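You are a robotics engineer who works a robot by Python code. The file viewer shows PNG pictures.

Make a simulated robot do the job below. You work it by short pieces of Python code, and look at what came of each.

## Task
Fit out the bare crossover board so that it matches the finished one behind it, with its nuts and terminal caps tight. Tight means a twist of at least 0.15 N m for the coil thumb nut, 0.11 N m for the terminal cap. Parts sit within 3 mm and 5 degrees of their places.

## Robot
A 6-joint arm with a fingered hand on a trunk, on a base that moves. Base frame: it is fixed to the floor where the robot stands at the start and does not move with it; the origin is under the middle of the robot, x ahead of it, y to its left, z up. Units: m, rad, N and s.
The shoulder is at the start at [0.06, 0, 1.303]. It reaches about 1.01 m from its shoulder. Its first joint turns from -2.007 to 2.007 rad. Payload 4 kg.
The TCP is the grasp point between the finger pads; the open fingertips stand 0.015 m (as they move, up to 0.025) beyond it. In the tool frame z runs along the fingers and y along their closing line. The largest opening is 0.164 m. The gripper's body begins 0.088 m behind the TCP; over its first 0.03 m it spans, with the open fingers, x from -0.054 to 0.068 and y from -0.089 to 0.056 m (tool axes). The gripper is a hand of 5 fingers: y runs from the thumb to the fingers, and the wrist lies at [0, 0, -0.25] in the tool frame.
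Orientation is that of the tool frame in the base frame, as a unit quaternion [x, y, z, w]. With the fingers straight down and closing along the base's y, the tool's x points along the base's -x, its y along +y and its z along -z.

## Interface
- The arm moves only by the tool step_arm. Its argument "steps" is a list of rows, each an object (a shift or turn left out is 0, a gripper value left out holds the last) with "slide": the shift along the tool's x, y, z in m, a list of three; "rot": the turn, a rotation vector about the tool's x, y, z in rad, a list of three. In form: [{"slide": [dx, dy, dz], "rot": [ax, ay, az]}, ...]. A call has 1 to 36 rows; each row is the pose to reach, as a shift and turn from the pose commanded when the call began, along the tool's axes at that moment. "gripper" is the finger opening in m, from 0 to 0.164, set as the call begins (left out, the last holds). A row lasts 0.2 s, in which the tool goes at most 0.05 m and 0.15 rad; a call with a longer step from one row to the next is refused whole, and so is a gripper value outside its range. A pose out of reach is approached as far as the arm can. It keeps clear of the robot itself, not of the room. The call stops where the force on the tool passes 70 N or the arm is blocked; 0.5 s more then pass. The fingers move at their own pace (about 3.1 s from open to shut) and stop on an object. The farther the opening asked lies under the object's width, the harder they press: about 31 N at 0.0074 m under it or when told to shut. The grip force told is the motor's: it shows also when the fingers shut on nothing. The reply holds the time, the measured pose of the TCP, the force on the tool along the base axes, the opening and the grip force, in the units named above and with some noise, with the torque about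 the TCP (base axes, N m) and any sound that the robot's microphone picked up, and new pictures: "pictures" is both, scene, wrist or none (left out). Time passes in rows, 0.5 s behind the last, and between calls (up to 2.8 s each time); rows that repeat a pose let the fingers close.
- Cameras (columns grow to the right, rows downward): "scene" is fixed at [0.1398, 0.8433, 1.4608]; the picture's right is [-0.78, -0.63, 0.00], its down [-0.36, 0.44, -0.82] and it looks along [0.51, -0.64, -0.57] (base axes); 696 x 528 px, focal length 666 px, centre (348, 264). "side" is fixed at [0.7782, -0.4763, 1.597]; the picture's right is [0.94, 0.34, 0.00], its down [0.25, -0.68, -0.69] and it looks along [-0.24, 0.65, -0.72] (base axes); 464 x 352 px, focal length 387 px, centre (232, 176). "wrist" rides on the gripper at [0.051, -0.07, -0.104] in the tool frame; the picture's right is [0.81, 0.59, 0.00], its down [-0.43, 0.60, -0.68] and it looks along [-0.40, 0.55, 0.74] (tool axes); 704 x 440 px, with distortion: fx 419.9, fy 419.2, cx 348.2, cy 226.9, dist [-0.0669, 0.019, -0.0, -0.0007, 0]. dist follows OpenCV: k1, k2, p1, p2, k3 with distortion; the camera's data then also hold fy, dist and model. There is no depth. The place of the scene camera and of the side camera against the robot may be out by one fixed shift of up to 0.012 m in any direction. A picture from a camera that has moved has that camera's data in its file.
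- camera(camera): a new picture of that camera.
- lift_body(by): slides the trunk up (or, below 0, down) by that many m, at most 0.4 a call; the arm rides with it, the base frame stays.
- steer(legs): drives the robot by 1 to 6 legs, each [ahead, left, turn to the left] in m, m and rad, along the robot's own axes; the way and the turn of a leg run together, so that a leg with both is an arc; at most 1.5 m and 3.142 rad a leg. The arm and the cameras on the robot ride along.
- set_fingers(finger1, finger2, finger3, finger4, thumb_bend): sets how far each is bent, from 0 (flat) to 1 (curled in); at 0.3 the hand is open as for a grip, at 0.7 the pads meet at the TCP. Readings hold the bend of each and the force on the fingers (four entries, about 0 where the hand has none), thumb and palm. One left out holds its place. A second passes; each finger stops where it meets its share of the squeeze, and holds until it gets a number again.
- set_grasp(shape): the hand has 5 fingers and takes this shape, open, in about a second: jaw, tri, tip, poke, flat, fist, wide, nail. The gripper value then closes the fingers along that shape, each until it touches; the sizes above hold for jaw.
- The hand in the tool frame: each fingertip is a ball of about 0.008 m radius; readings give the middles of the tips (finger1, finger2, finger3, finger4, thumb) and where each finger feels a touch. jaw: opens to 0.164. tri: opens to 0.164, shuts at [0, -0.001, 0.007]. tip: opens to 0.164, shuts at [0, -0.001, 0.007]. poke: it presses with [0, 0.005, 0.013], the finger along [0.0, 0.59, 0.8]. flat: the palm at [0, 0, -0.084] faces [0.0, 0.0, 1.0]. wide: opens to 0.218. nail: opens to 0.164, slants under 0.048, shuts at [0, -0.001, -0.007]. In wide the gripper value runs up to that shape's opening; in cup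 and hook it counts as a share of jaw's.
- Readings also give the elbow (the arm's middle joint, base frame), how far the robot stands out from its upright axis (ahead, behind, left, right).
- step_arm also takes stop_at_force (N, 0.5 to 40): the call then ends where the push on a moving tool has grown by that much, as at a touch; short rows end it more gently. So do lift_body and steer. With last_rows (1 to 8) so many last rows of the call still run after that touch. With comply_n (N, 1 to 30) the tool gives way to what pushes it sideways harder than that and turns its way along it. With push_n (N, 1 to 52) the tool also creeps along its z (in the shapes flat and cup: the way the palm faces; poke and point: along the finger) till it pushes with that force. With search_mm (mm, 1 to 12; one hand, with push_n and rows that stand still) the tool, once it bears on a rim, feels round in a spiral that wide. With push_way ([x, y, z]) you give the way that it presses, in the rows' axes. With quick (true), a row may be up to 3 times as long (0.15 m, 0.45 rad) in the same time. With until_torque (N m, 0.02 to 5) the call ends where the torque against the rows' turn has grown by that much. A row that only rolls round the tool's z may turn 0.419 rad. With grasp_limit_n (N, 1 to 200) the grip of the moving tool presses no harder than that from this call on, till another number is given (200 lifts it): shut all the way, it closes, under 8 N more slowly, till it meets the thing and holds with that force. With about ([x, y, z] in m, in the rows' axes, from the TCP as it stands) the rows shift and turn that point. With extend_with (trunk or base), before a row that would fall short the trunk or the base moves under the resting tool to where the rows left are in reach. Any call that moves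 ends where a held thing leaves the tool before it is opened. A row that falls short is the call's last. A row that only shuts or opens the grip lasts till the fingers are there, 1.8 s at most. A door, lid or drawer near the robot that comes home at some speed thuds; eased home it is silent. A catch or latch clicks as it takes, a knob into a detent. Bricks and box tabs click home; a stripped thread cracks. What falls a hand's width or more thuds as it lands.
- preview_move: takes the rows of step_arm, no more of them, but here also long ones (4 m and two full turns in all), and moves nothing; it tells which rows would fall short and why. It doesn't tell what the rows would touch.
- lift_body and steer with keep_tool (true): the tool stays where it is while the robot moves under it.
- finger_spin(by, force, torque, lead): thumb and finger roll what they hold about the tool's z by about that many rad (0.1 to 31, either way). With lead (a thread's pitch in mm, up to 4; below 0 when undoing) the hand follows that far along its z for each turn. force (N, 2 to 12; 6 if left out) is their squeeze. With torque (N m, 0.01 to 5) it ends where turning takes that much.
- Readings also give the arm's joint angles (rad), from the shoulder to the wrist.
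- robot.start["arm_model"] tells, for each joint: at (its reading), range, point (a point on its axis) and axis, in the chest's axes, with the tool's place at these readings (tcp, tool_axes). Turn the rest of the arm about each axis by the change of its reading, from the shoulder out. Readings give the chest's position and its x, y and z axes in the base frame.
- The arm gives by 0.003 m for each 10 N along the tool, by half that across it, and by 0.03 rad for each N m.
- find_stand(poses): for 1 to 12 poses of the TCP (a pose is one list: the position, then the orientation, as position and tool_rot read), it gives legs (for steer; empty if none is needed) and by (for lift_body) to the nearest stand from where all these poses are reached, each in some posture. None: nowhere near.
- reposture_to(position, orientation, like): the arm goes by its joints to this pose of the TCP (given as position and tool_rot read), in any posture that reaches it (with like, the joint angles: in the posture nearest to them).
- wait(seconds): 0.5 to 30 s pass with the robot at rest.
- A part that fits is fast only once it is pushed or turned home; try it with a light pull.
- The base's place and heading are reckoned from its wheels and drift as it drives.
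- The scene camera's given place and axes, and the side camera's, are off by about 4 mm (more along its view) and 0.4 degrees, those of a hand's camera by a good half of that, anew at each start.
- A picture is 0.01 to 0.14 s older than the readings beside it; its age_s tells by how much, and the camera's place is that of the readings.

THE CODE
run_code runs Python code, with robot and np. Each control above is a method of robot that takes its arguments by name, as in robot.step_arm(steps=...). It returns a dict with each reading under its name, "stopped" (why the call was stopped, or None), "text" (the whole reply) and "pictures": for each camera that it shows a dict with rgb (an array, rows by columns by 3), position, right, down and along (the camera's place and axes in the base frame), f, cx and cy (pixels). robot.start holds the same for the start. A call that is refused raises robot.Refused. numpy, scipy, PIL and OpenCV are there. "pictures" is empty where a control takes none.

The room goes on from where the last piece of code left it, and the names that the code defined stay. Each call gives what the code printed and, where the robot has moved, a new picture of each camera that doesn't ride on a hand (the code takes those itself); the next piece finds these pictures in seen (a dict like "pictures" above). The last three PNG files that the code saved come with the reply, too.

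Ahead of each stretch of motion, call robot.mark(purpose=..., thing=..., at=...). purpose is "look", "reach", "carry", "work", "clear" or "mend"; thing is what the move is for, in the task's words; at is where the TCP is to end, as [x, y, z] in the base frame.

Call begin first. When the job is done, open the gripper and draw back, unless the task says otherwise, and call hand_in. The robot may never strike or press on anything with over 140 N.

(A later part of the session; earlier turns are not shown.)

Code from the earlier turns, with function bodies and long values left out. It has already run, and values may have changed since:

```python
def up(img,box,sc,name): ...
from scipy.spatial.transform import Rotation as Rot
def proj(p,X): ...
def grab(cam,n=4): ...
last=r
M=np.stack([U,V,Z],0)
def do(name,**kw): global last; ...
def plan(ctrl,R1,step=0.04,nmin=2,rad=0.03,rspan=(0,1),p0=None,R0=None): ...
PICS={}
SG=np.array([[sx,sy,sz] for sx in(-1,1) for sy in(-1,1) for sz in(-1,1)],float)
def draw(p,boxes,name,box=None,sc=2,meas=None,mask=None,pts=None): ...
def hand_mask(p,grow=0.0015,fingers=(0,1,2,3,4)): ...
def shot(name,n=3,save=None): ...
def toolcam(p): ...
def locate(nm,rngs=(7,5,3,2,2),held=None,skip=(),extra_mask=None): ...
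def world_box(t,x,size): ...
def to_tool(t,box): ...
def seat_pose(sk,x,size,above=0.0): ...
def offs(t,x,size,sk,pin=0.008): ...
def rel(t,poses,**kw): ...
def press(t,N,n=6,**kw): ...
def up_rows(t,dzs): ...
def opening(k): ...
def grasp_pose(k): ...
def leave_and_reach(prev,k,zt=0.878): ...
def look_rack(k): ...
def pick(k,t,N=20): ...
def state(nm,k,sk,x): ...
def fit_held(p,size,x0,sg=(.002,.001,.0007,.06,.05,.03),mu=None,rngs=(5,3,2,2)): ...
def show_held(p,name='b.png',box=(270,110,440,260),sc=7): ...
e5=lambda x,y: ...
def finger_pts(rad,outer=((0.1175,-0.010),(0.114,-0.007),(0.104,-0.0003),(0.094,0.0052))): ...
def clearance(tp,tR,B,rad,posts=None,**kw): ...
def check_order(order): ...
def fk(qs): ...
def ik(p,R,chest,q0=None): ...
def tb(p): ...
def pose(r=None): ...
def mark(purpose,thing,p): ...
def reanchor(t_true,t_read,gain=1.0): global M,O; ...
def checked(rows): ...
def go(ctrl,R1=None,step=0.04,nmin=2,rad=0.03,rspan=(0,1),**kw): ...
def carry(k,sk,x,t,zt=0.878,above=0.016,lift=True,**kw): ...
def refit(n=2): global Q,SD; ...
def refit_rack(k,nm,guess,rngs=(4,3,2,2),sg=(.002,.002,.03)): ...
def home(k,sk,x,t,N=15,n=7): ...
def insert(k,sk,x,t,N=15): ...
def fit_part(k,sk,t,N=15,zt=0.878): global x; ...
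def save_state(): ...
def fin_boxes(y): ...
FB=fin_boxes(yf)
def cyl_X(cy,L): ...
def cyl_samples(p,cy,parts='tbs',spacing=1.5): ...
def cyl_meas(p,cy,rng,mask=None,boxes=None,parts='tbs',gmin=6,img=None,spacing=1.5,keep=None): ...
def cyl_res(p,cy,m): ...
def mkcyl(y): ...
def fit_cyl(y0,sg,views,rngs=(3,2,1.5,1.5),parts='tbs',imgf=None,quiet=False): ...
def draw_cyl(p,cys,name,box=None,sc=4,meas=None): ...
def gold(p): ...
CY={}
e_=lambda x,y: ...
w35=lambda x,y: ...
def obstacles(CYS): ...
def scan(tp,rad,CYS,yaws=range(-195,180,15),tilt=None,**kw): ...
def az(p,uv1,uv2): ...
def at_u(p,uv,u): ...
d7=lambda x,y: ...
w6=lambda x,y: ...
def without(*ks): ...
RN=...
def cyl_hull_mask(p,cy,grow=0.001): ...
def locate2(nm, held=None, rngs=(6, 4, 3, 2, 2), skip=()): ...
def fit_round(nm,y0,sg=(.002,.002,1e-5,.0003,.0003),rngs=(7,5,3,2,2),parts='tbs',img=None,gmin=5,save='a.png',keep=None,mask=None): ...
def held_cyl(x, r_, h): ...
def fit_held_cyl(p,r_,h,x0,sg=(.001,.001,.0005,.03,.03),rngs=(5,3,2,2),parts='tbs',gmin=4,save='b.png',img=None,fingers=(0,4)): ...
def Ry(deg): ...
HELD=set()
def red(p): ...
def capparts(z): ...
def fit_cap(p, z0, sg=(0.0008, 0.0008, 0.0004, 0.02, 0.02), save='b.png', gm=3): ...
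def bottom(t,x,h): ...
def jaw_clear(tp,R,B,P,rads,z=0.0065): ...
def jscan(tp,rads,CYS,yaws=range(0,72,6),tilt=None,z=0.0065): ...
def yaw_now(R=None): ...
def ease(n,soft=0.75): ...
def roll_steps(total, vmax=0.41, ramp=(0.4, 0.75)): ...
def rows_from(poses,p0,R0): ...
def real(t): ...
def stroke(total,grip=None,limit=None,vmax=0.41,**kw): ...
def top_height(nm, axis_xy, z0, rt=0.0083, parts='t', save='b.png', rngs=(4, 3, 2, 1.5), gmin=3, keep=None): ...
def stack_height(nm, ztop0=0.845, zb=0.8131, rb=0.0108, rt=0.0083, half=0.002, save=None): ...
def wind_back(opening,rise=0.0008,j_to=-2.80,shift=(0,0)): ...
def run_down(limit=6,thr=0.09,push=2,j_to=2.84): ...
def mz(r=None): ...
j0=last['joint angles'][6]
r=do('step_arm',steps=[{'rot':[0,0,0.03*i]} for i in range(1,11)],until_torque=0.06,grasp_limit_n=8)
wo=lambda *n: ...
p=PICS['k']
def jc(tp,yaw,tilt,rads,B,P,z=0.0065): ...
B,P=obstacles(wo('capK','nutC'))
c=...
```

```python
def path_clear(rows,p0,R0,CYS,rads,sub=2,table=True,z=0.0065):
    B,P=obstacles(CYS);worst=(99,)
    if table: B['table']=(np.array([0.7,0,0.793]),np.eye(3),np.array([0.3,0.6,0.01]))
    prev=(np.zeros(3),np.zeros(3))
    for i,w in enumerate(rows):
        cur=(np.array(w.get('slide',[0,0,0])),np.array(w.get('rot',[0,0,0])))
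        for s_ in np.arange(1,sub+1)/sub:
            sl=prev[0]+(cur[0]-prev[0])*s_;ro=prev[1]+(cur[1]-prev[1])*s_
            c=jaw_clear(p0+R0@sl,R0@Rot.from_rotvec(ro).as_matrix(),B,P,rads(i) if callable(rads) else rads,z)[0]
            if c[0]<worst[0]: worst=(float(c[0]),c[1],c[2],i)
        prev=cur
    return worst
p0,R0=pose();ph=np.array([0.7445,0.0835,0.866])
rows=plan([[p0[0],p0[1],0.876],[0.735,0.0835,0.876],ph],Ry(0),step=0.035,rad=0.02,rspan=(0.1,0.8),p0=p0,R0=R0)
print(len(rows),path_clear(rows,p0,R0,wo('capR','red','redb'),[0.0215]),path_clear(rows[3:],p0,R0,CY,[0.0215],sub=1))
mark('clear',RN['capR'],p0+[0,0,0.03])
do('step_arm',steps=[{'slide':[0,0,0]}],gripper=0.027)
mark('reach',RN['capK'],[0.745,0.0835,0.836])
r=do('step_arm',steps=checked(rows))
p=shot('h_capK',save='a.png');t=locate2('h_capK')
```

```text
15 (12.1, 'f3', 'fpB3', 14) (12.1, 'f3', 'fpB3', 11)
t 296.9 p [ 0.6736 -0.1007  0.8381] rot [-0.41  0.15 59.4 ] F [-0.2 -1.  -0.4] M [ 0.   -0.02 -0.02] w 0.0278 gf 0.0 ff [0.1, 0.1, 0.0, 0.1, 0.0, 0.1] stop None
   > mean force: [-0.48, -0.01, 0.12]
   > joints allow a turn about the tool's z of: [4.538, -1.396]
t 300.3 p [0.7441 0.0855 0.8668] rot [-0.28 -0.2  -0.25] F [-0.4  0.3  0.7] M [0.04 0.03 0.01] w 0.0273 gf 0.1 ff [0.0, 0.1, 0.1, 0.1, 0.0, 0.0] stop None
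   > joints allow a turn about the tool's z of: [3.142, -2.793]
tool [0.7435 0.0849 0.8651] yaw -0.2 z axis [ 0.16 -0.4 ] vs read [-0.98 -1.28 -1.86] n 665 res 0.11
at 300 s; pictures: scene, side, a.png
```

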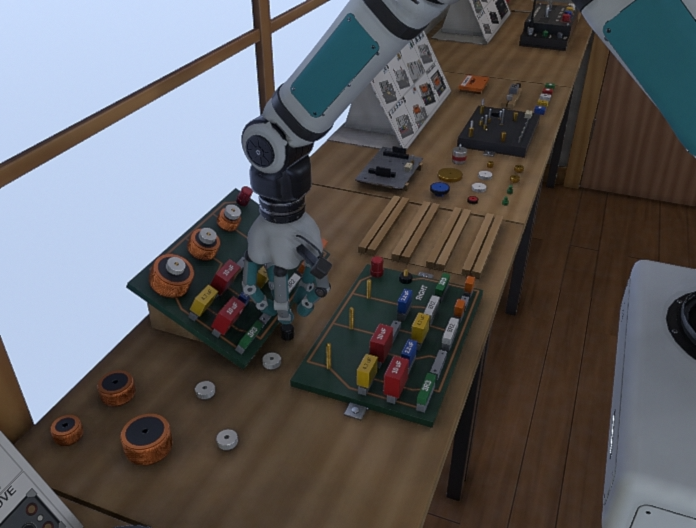

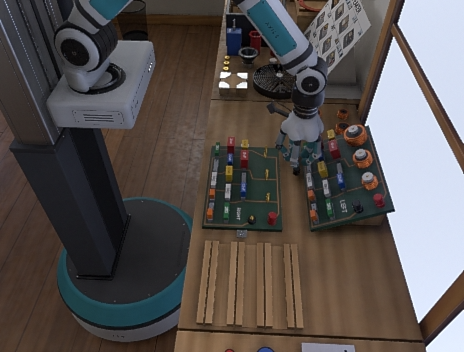

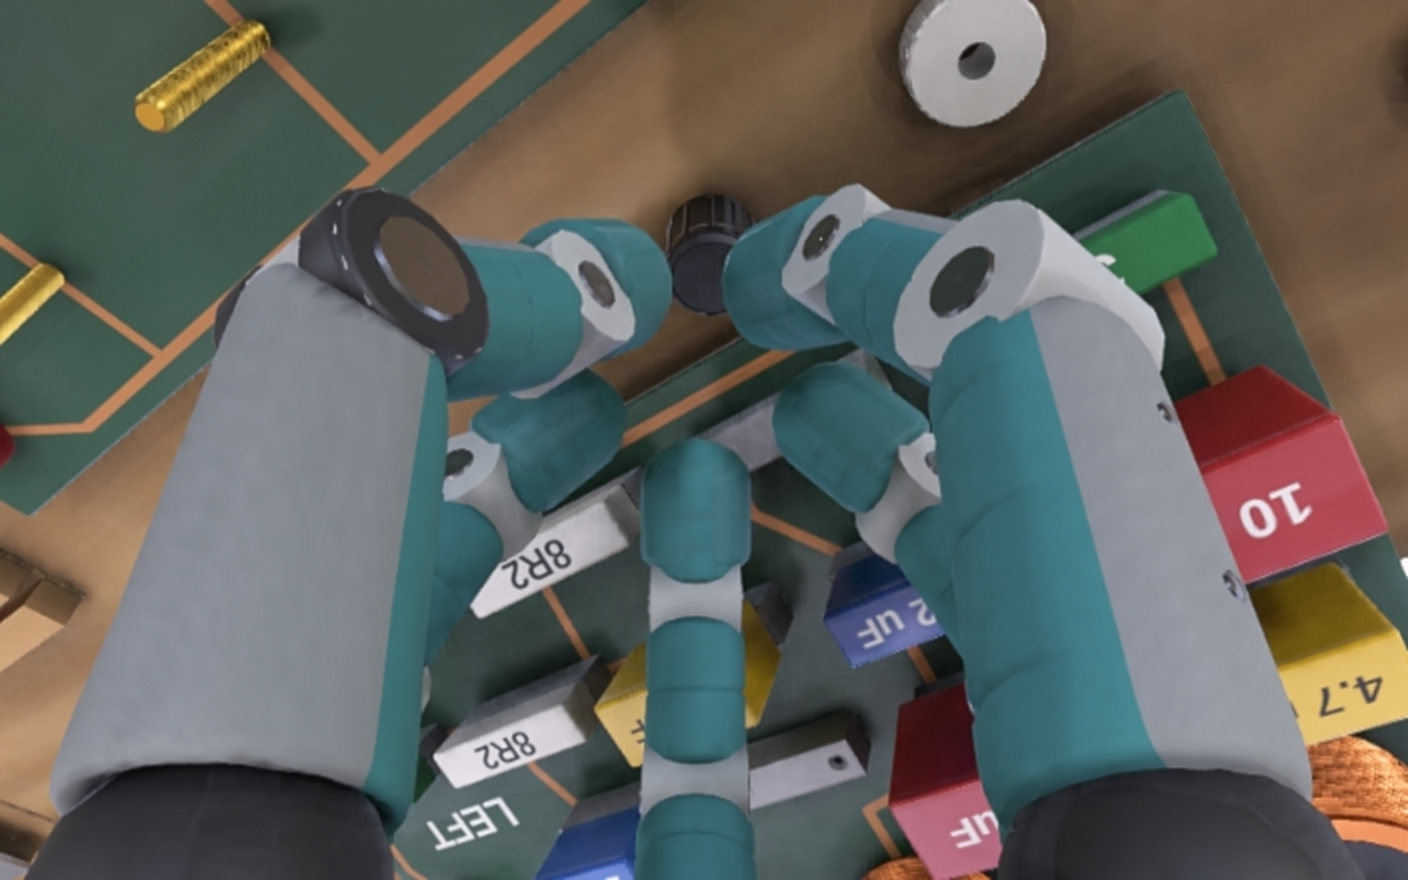

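```python
yk=fit_round('h_capK',[0.747,0.0835,0.803,0.010,0.820],sg=(.003,.003,1e-5,.0001,.0003),rngs=(5,3,2,2),parts='fbs',save='b.png',mask=hand_mask(p['pc'],grow=0.0003))
yc=fit_round('h_capK',CY['nutC'],sg=(.003,.003,1e-5,.0005,.0008),rngs=(5,3,2,2),parts='tbs',save='c.png')
B,P=obstacles(CY)
draw(p['pc'],{k:v for k,v in B.items() if k in('board','fboard','fC1','fC2','fC3','fpC1','fpC3','fpB2','fpB3','fpB1')},'a.png')
print(real(t)[0])
```

```text
round [0.7464 0.0865 0.803  0.0099 0.8198] moved [-0.6  3.   0.  -0.1 -0.2] 81 0.35
round [0.7414 0.1479 0.803  0.0124 0.8113] moved [-0.4 -0.6  0.  -0.1 -1.2] 140 0.12
[0.7425 0.0847 0.8651]
at 300 s; pictures: b.png, c.png, a.png
```

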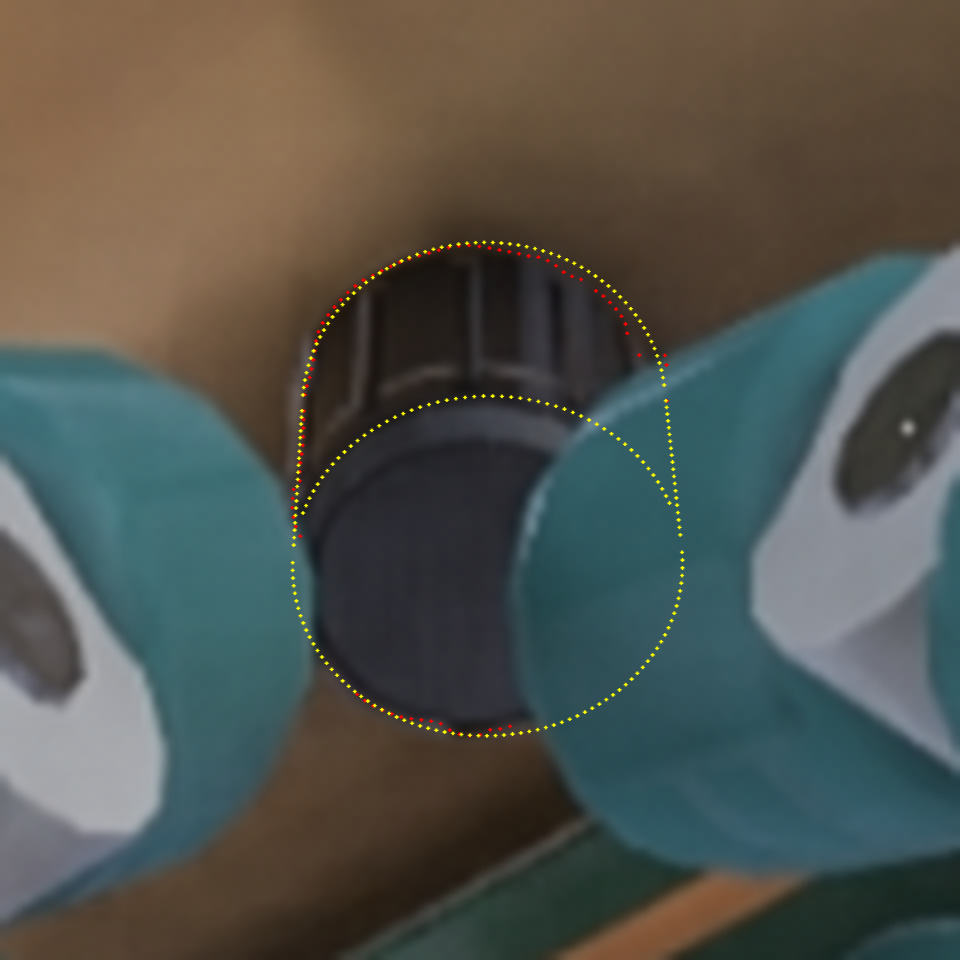

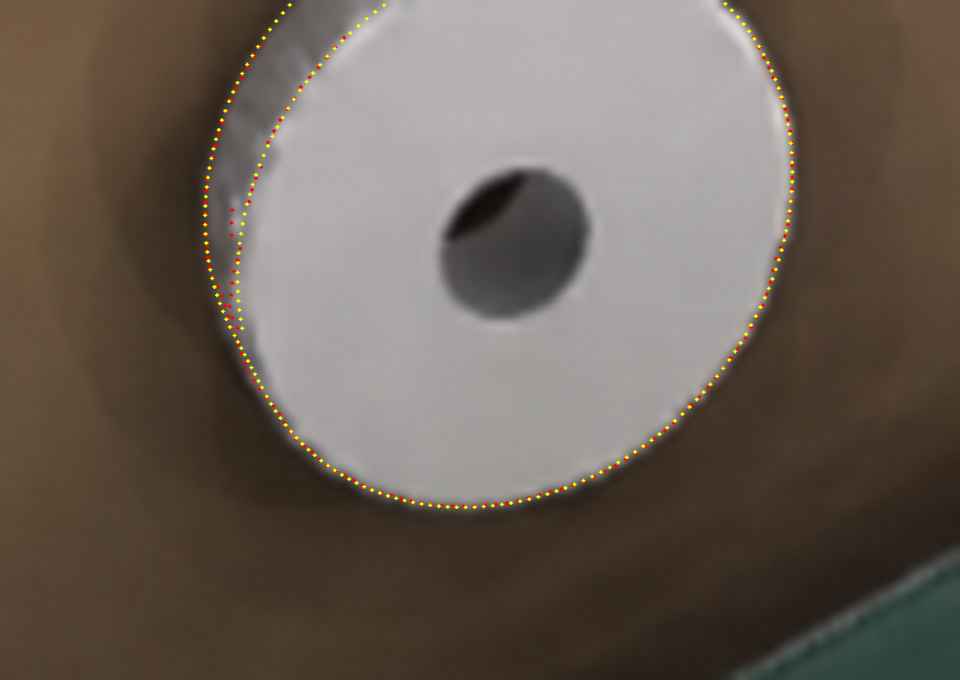

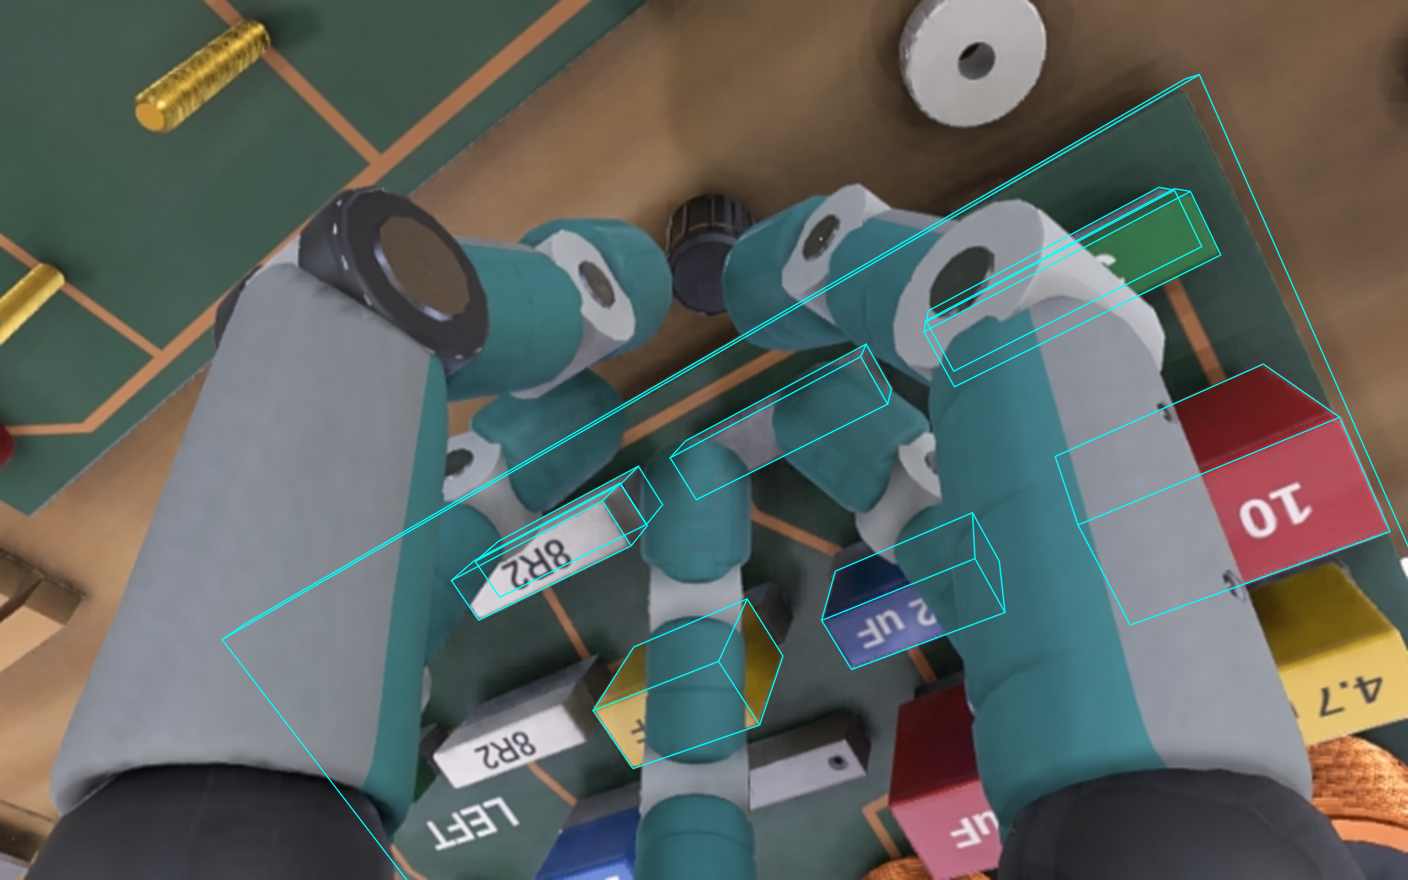

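```python
CY['capK']=np.array([0.7462,0.0858,0.803,0.010,0.8213]);CY['nutC']=np.array([0.7414,0.1479,0.803,0.0124,0.8118])
tr=real(t);pg=np.array([0.7452,0.0855,0.833]);Rg=Ry(0)
zs=[0.862,0.856,0.850,0.845,0.841,0.838,0.836,0.834,0.832]
r=rel(tr,[(np.r_[tr[0][:2]+(pg[:2]-tr[0][:2])*min(1,(i+1)/3),z_],Rg) for i,z_ in enumerate(zs)],stop_at_force=2.5,gripper=0.0,grasp_limit_n=8)
print(r['bend'],r['fingertips'])
p=shot('i',save='a.png');t=locate2('i')
```

```text
t 302.7 p [0.7469 0.0863 0.8356] rot [ 0.18  0.14 -0.09] F [-0.4  0.4  1.5] M [ 0.02  0.03 -0.02] w 0.0 gf 8.0 ff [0.1, 0.0, 0.0, 0.1, 0.0, 0.0] stop stopped in row 9: the force on the tool changed by as much as was asked; the commanded pose now lies on the row's line, as far along as the tool got
   > joints allow a turn about the tool's z of: [3.142, -2.793]
   > stopped in row 9: the force on the tool changed by as much as was asked; the commanded pose now lies on the row's line, as far along as the tool got
[0.66, 0.67, 0.67, 0.66, 0.7] [[0.0072, -0.0017, 0.0098], [0.0055, 0.0101, 0.0101], [-0.0059, 0.0102, 0.009], [-0.007, -0.0006, 0.0101], [0.0001, -0.0091, 0.0094]]
tool [0.7465 0.0856 0.8357] yaw -0.2 z axis [-0.11  0.09] vs read [-0.73 -0.68 -0.8 ] n 473 res 0.13
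at 303 s; pictures: scene, side, a.png
```

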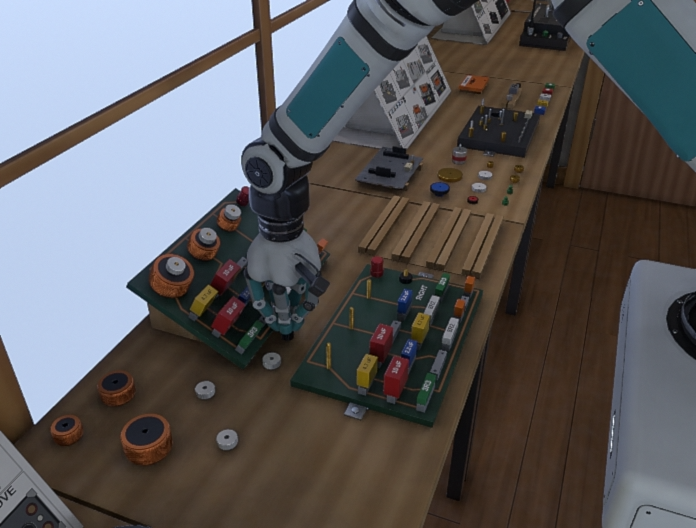

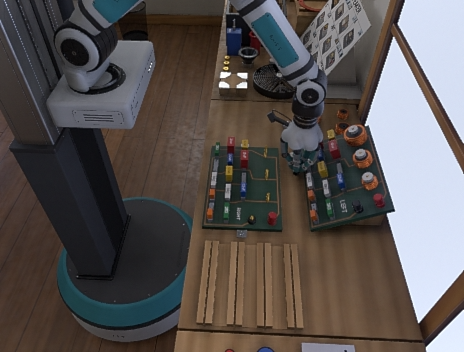

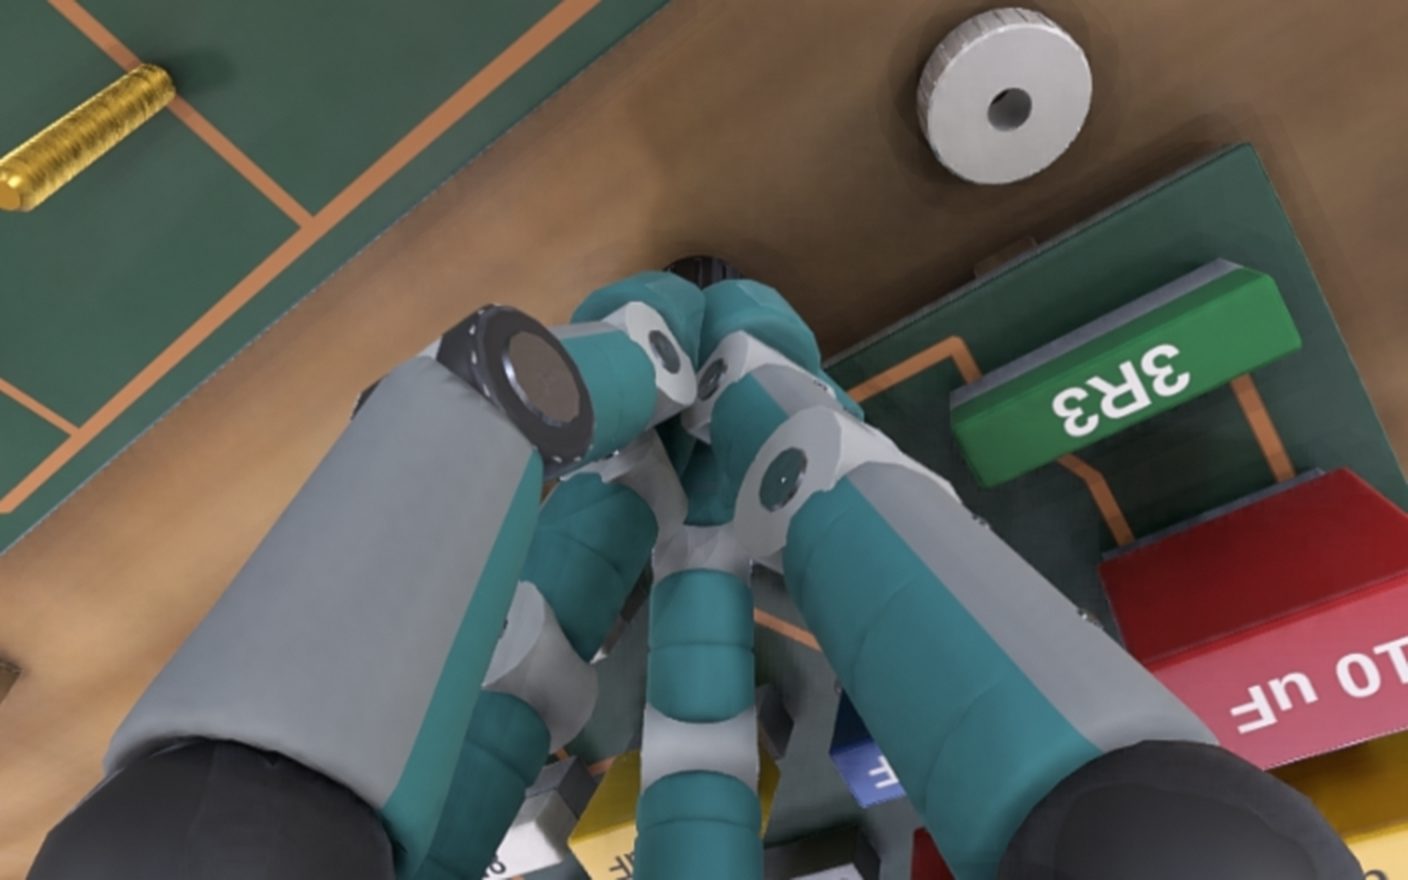

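```python
ps2=grab('scene',5);pd2=grab('side',5)
up(ps2['rgb'],(245,285,335,375),10,'a.png');up(pd2['rgb'],(270,135,330,195),14,'b.png')
uv=proj(p['pc'],[[0.7462,0.0858,0.812]])[0];draw_cyl(p['pc'],[mkcyl(CY['capK'])],'c.png',box=(uv[0]-70,uv[1]-70,uv[0]+70,uv[1]+70),sc=6)
print(last['text'])
```

```text
clock: 302.7
position: [0.6864, 0.3069, 0.8356]
tool_rot: [0.592, 0.806, 0.0, -0.002]
ft_force: [-0.5, 0.3, 1.5]
moment: [0.01, 0.03, -0.02]
grip_width: 0.0
gripper_force: 8.0
shape: jaw
bend: [0.66, 0.67, 0.67, 0.66, 0.7]
finger forces: [0.1, 0.0, 0.0, 0.1, 0.0, 0.0]
fingertips: [[0.0072, -0.0017, 0.0098], [0.0055, 0.0101, 0.0101], [-0.0059, 0.0102, 0.009], [-0.007, -0.0006, 0.0101], [0.0001, -0.0091, 0.0094]]
joint angles: [0.155, 0.723, 0.0, 1.756, 0.003, 0.665, -0.157]
elbow: [0.4065, 0.2642, 1.3835]
joints allow a turn about the tool's z of: [3.142, -2.793]
trunk travel left (down, up): [-0.671, 0.319]
robot x, y, heading: [0.0923, 0.2085, 0.306]
stands out: [0.653, 0.343, 0.313, 0.317]
chest position: [0.0945, 0.2083, 1.144]
chest axes: [[0.9542, 0.2992, -0.0017], [-0.2992, 0.9542, -0.0005], [0.0014, 0.001, 1.0]]
stopped in row 9: the force on the tool changed by as much as was asked; the commanded pose now lies on the row's line, as far along as the tool got
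at 305 s; pictures: a.png, b.png, c.png
```

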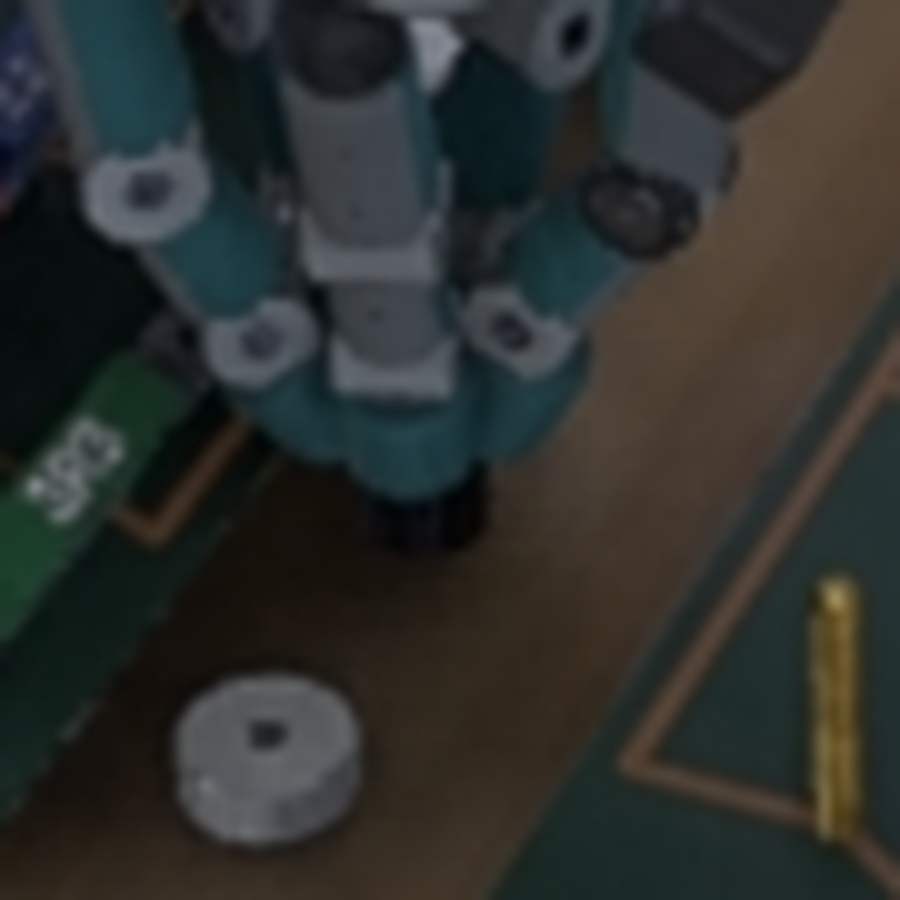

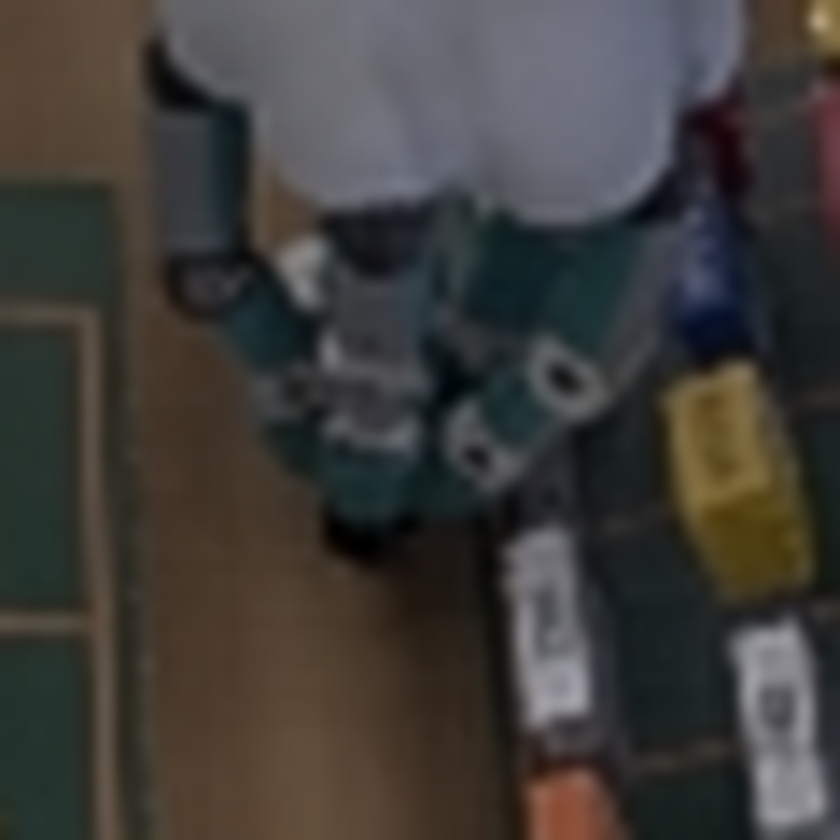

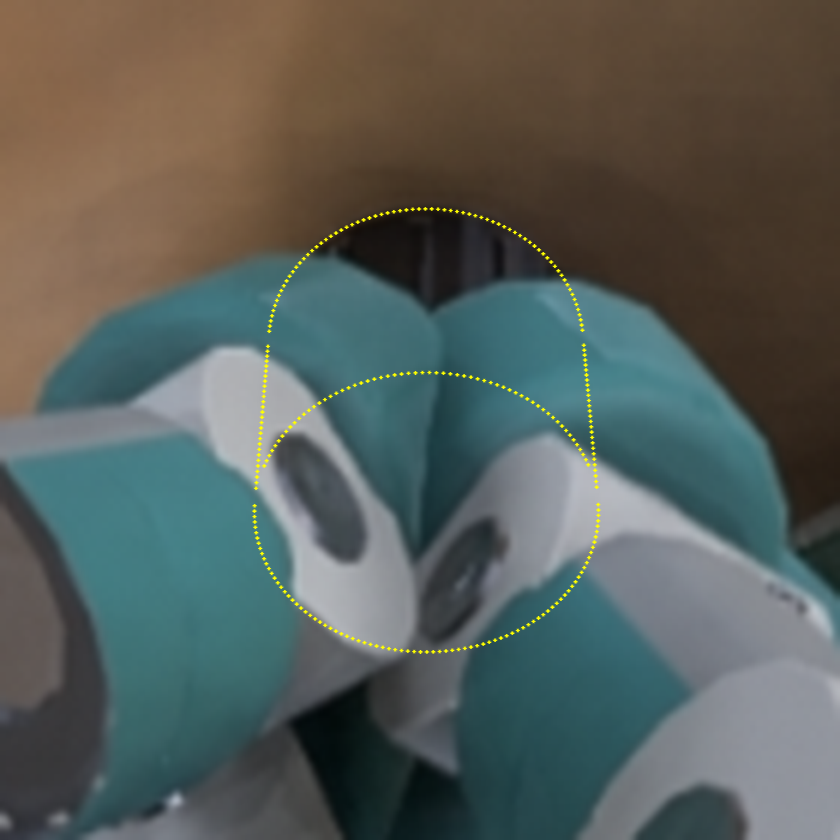

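```python
mark('work',RN['capK'],[0.7305,0.080,0.835])
r=do('step_arm',steps=[{'slide':[0,0,0]}]*3,push_n=3);print(r['bend'],r['fingertips'])
p=shot('i',save='a.png');t=locate2('i')
```

```text
t 305.9 p [0.7469 0.0863 0.8357] rot [ 0.18  0.14 -0.09] F [ 0.6 -0.2  2.7] M [ 0.02 -0.05  0.02] w 0.0 gf 8.0 ff [0.1, 0.1, 0.1, 0.1, 0.0, 0.1] stop None
   > mean force: [0.12, 0.05, 2.08]
   > joints allow a turn about the tool's z of: [3.142, -2.793]
[0.66, 0.67, 0.67, 0.66, 0.7] [[0.0065, -0.0011, 0.0107], [0.0055, 0.0101, 0.0101], [-0.0059, 0.0102, 0.009], [-0.0064, -0.0007, 0.0099], [0.0001, -0.0091, 0.0094]]
tool [0.7466 0.0856 0.8358] yaw -0.2 z axis [-0.1  0.1] vs read [-0.74 -0.68 -0.82] n 470 res 0.13
at 306 s; pictures: scene, side, a.png
```

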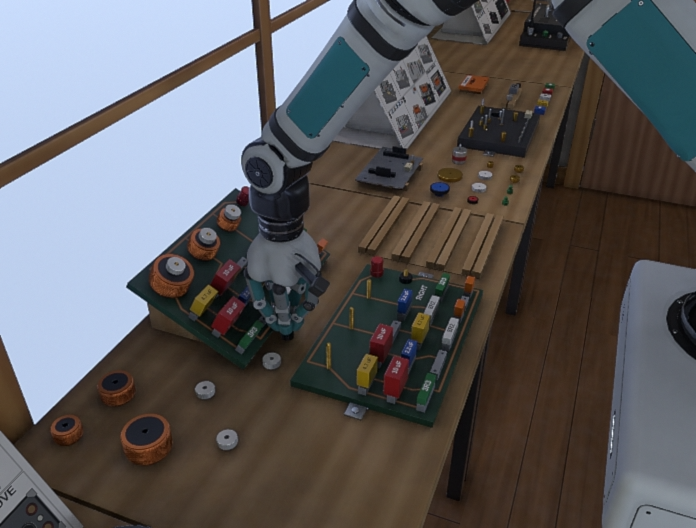

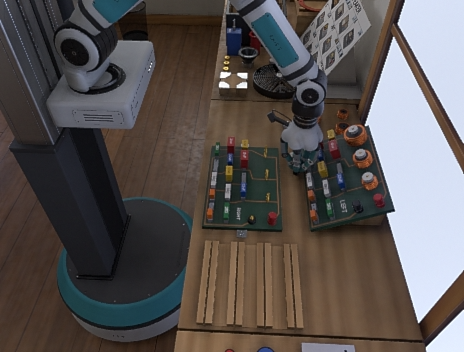

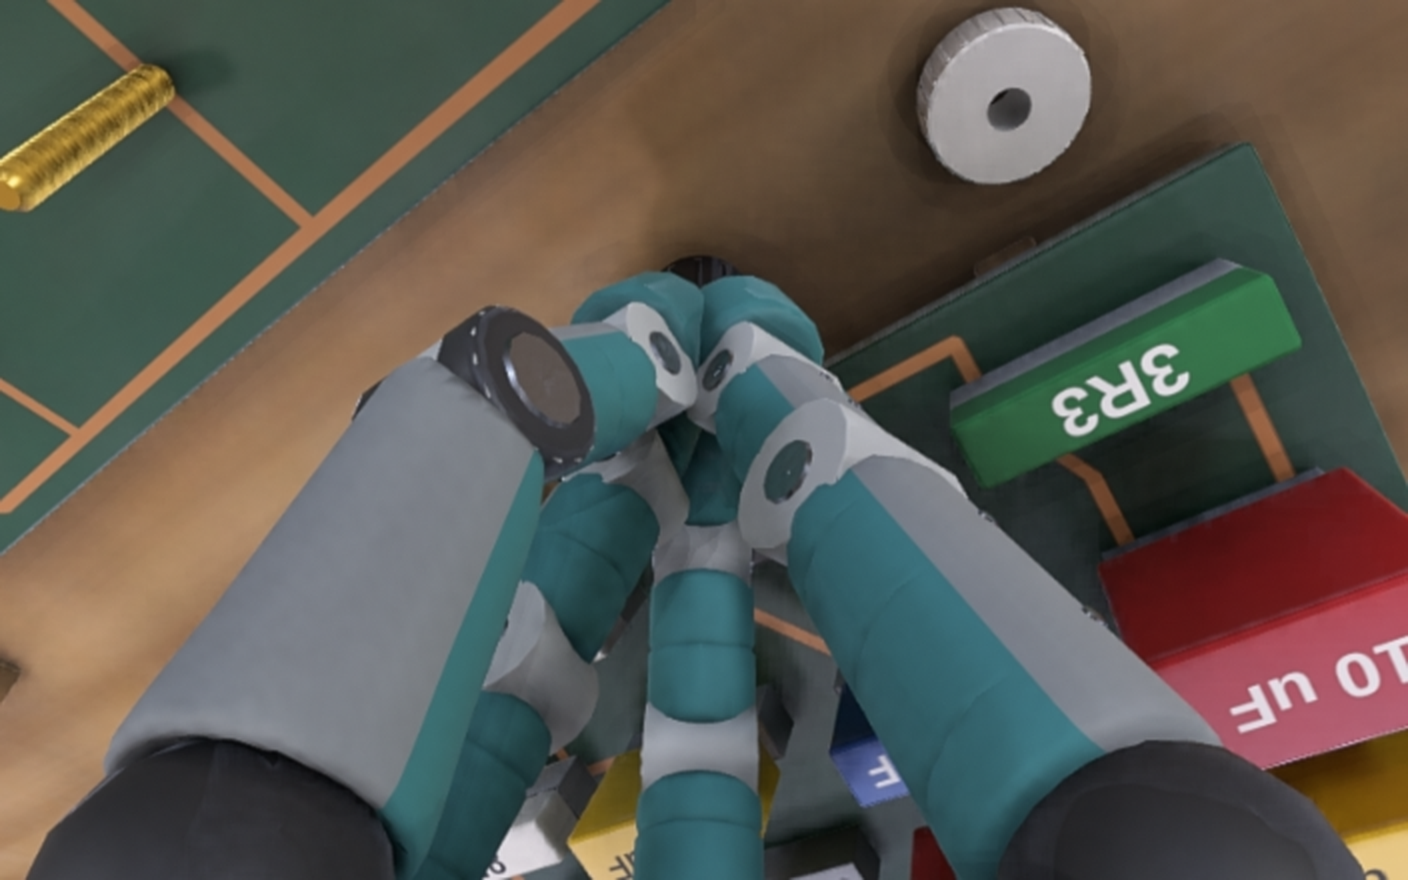

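```python
d=np.array([0.7312-0.7462-0.0005,0.080-0.0858,0]);R0=t[1]
r=do('step_arm',steps=[{'slide':[float(a) for a in R0.T@(d*f_)]} for f_ in ease(6)],push_n=3)
p=shot('j',save='a.png');t=locate2('j')
uv=proj(p['pc'],[[0.7312,0.080,0.812]])[0];draw_cyl(p['pc'],[mkcyl([0.7312,0.080,0.803,0.01,0.82])],'c.png',box=(uv[0]-70,uv[1]-70,uv[0]+70,uv[1]+70),sc=6)
```

```text
t 309.6 p [0.7315 0.079  0.8363] rot [ 0.34  0.11 -0.09] F [ 0.5 -0.6  2.4] M [0.01 0.02 0.02] w 0.0 gf 8.3 ff [0.0, 0.1, 0.1, 0.1, 0.1, 0.0] stop None
   > joints allow a turn about the tool's z of: [3.142, -2.793]
tool [0.7316 0.0796 0.8357] yaw -0.1 z axis [-0.14  0.13] vs read [-0.32  0.52 -0.8 ] n 554 res 0.10
at 310 s; pictures: scene, side, a.png, c.png
```

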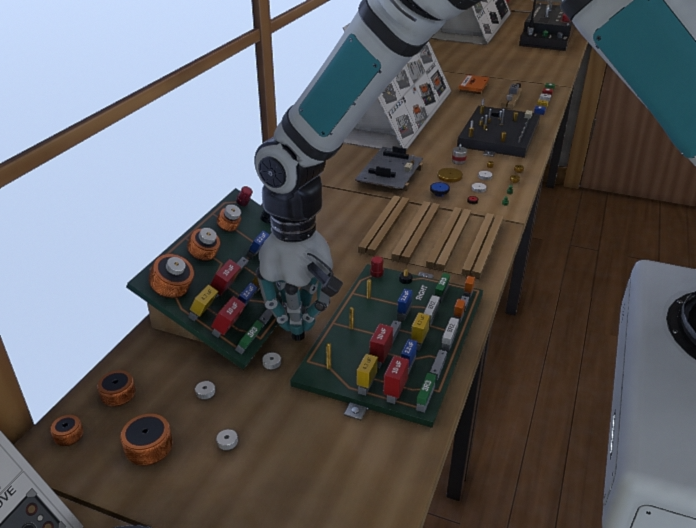

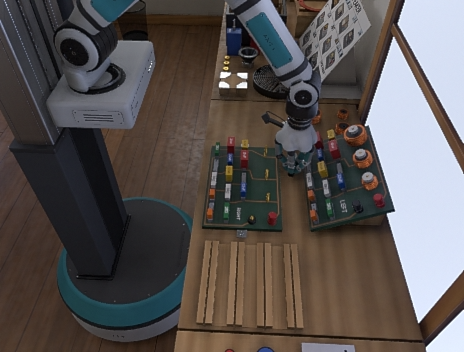

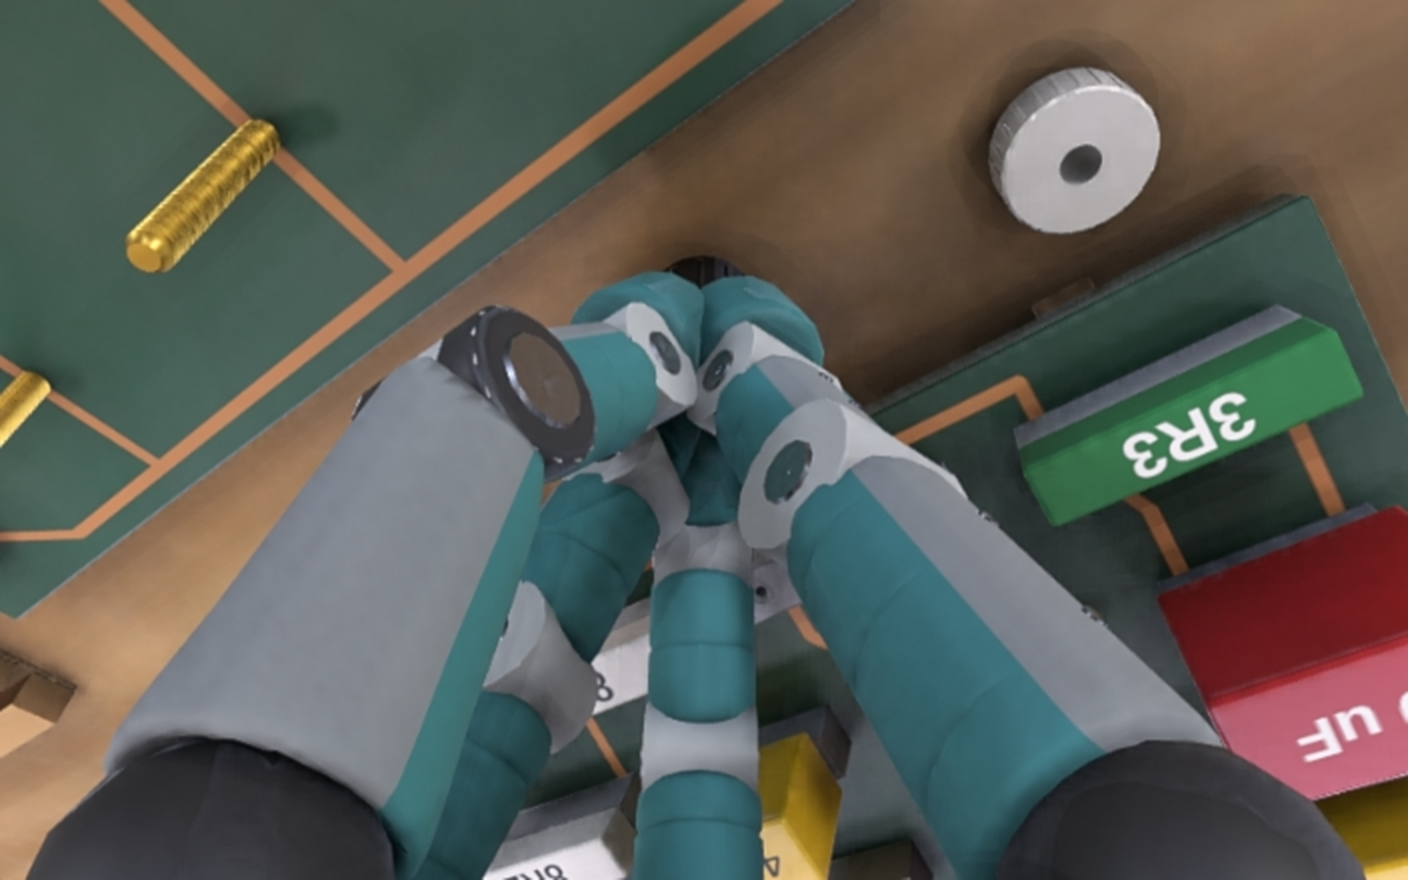

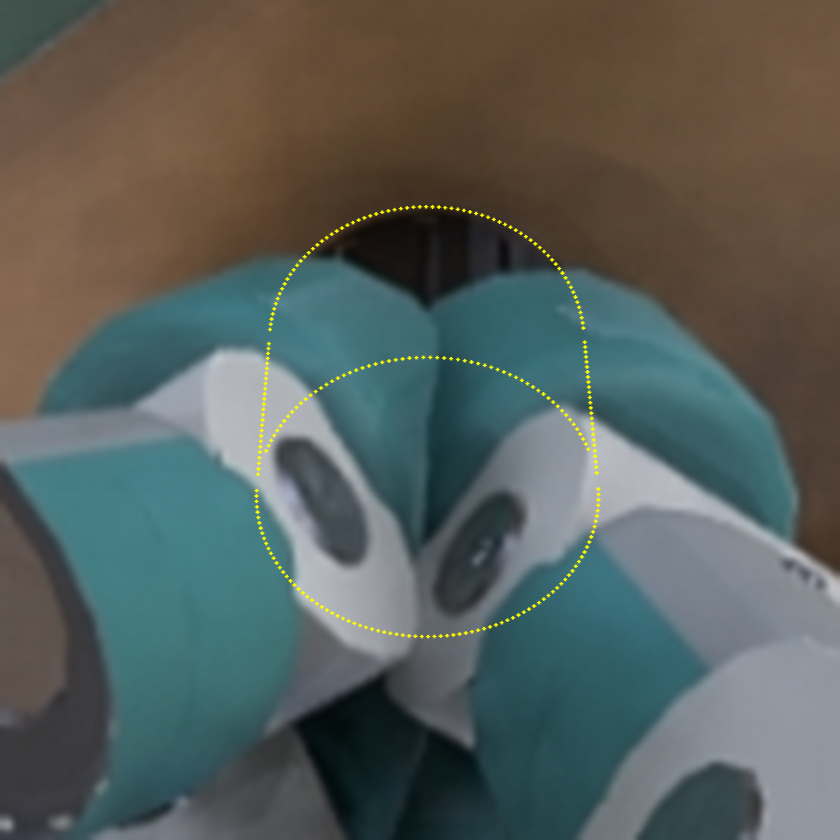

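```python
CY['capK'][:2]=[0.7313,0.0798]
mark('reach',RN['capK'],[0.7313,0.080,0.8225])
r=do('step_arm',steps=up_rows(t,[0.004,0.006,0.006]),gripper=0.026);print(r['fingertips'])
p=shot('h_capK2',save='a.png');t=locate2('h_capK2')
yk=fit_round('h_capK2',[0.7313,0.0798,0.803,0.010,0.8196],sg=(.002,.002,1e-5,.0001,.0002),rngs=(4,3,2,2),parts='fbs',save='b.png',mask=hand_mask(p['pc'],grow=-0.0005))
print(real(t)[0])
```

```text
t 310.7 p [0.7303 0.0798 0.8401] rot [ 0.18  0.14 -0.09] F [-0.9 -0.   0.2] M [ 0.    0.   -0.01] w 0.0263 gf 0.1 ff [0.0, 0.0, 0.0, 0.0, 0.0, 0.0] stop None
   > joints allow a turn about the tool's z of: [3.142, -2.793]
[[0.02, -0.0061, 0.006], [0.0117, 0.0164, 0.0075], [-0.012, 0.0173, 0.0062], [-0.0201, -0.0056, 0.0067], [0.0011, -0.0212, 0.0067]]
tool [0.7307 0.0797 0.8404] yaw -0.1 z axis [-0.13  0.11] vs read [-0.76 -0.47 -0.45] n 657 res 0.09
round [0.7305 0.0803 0.803  0.0098 0.8194] moved [-0.8  0.5  0.  -0.2 -0.2] 78 0.25
[0.7297 0.0796 0.8404]
at 311 s; pictures: scene, side, a.png, b.png
```

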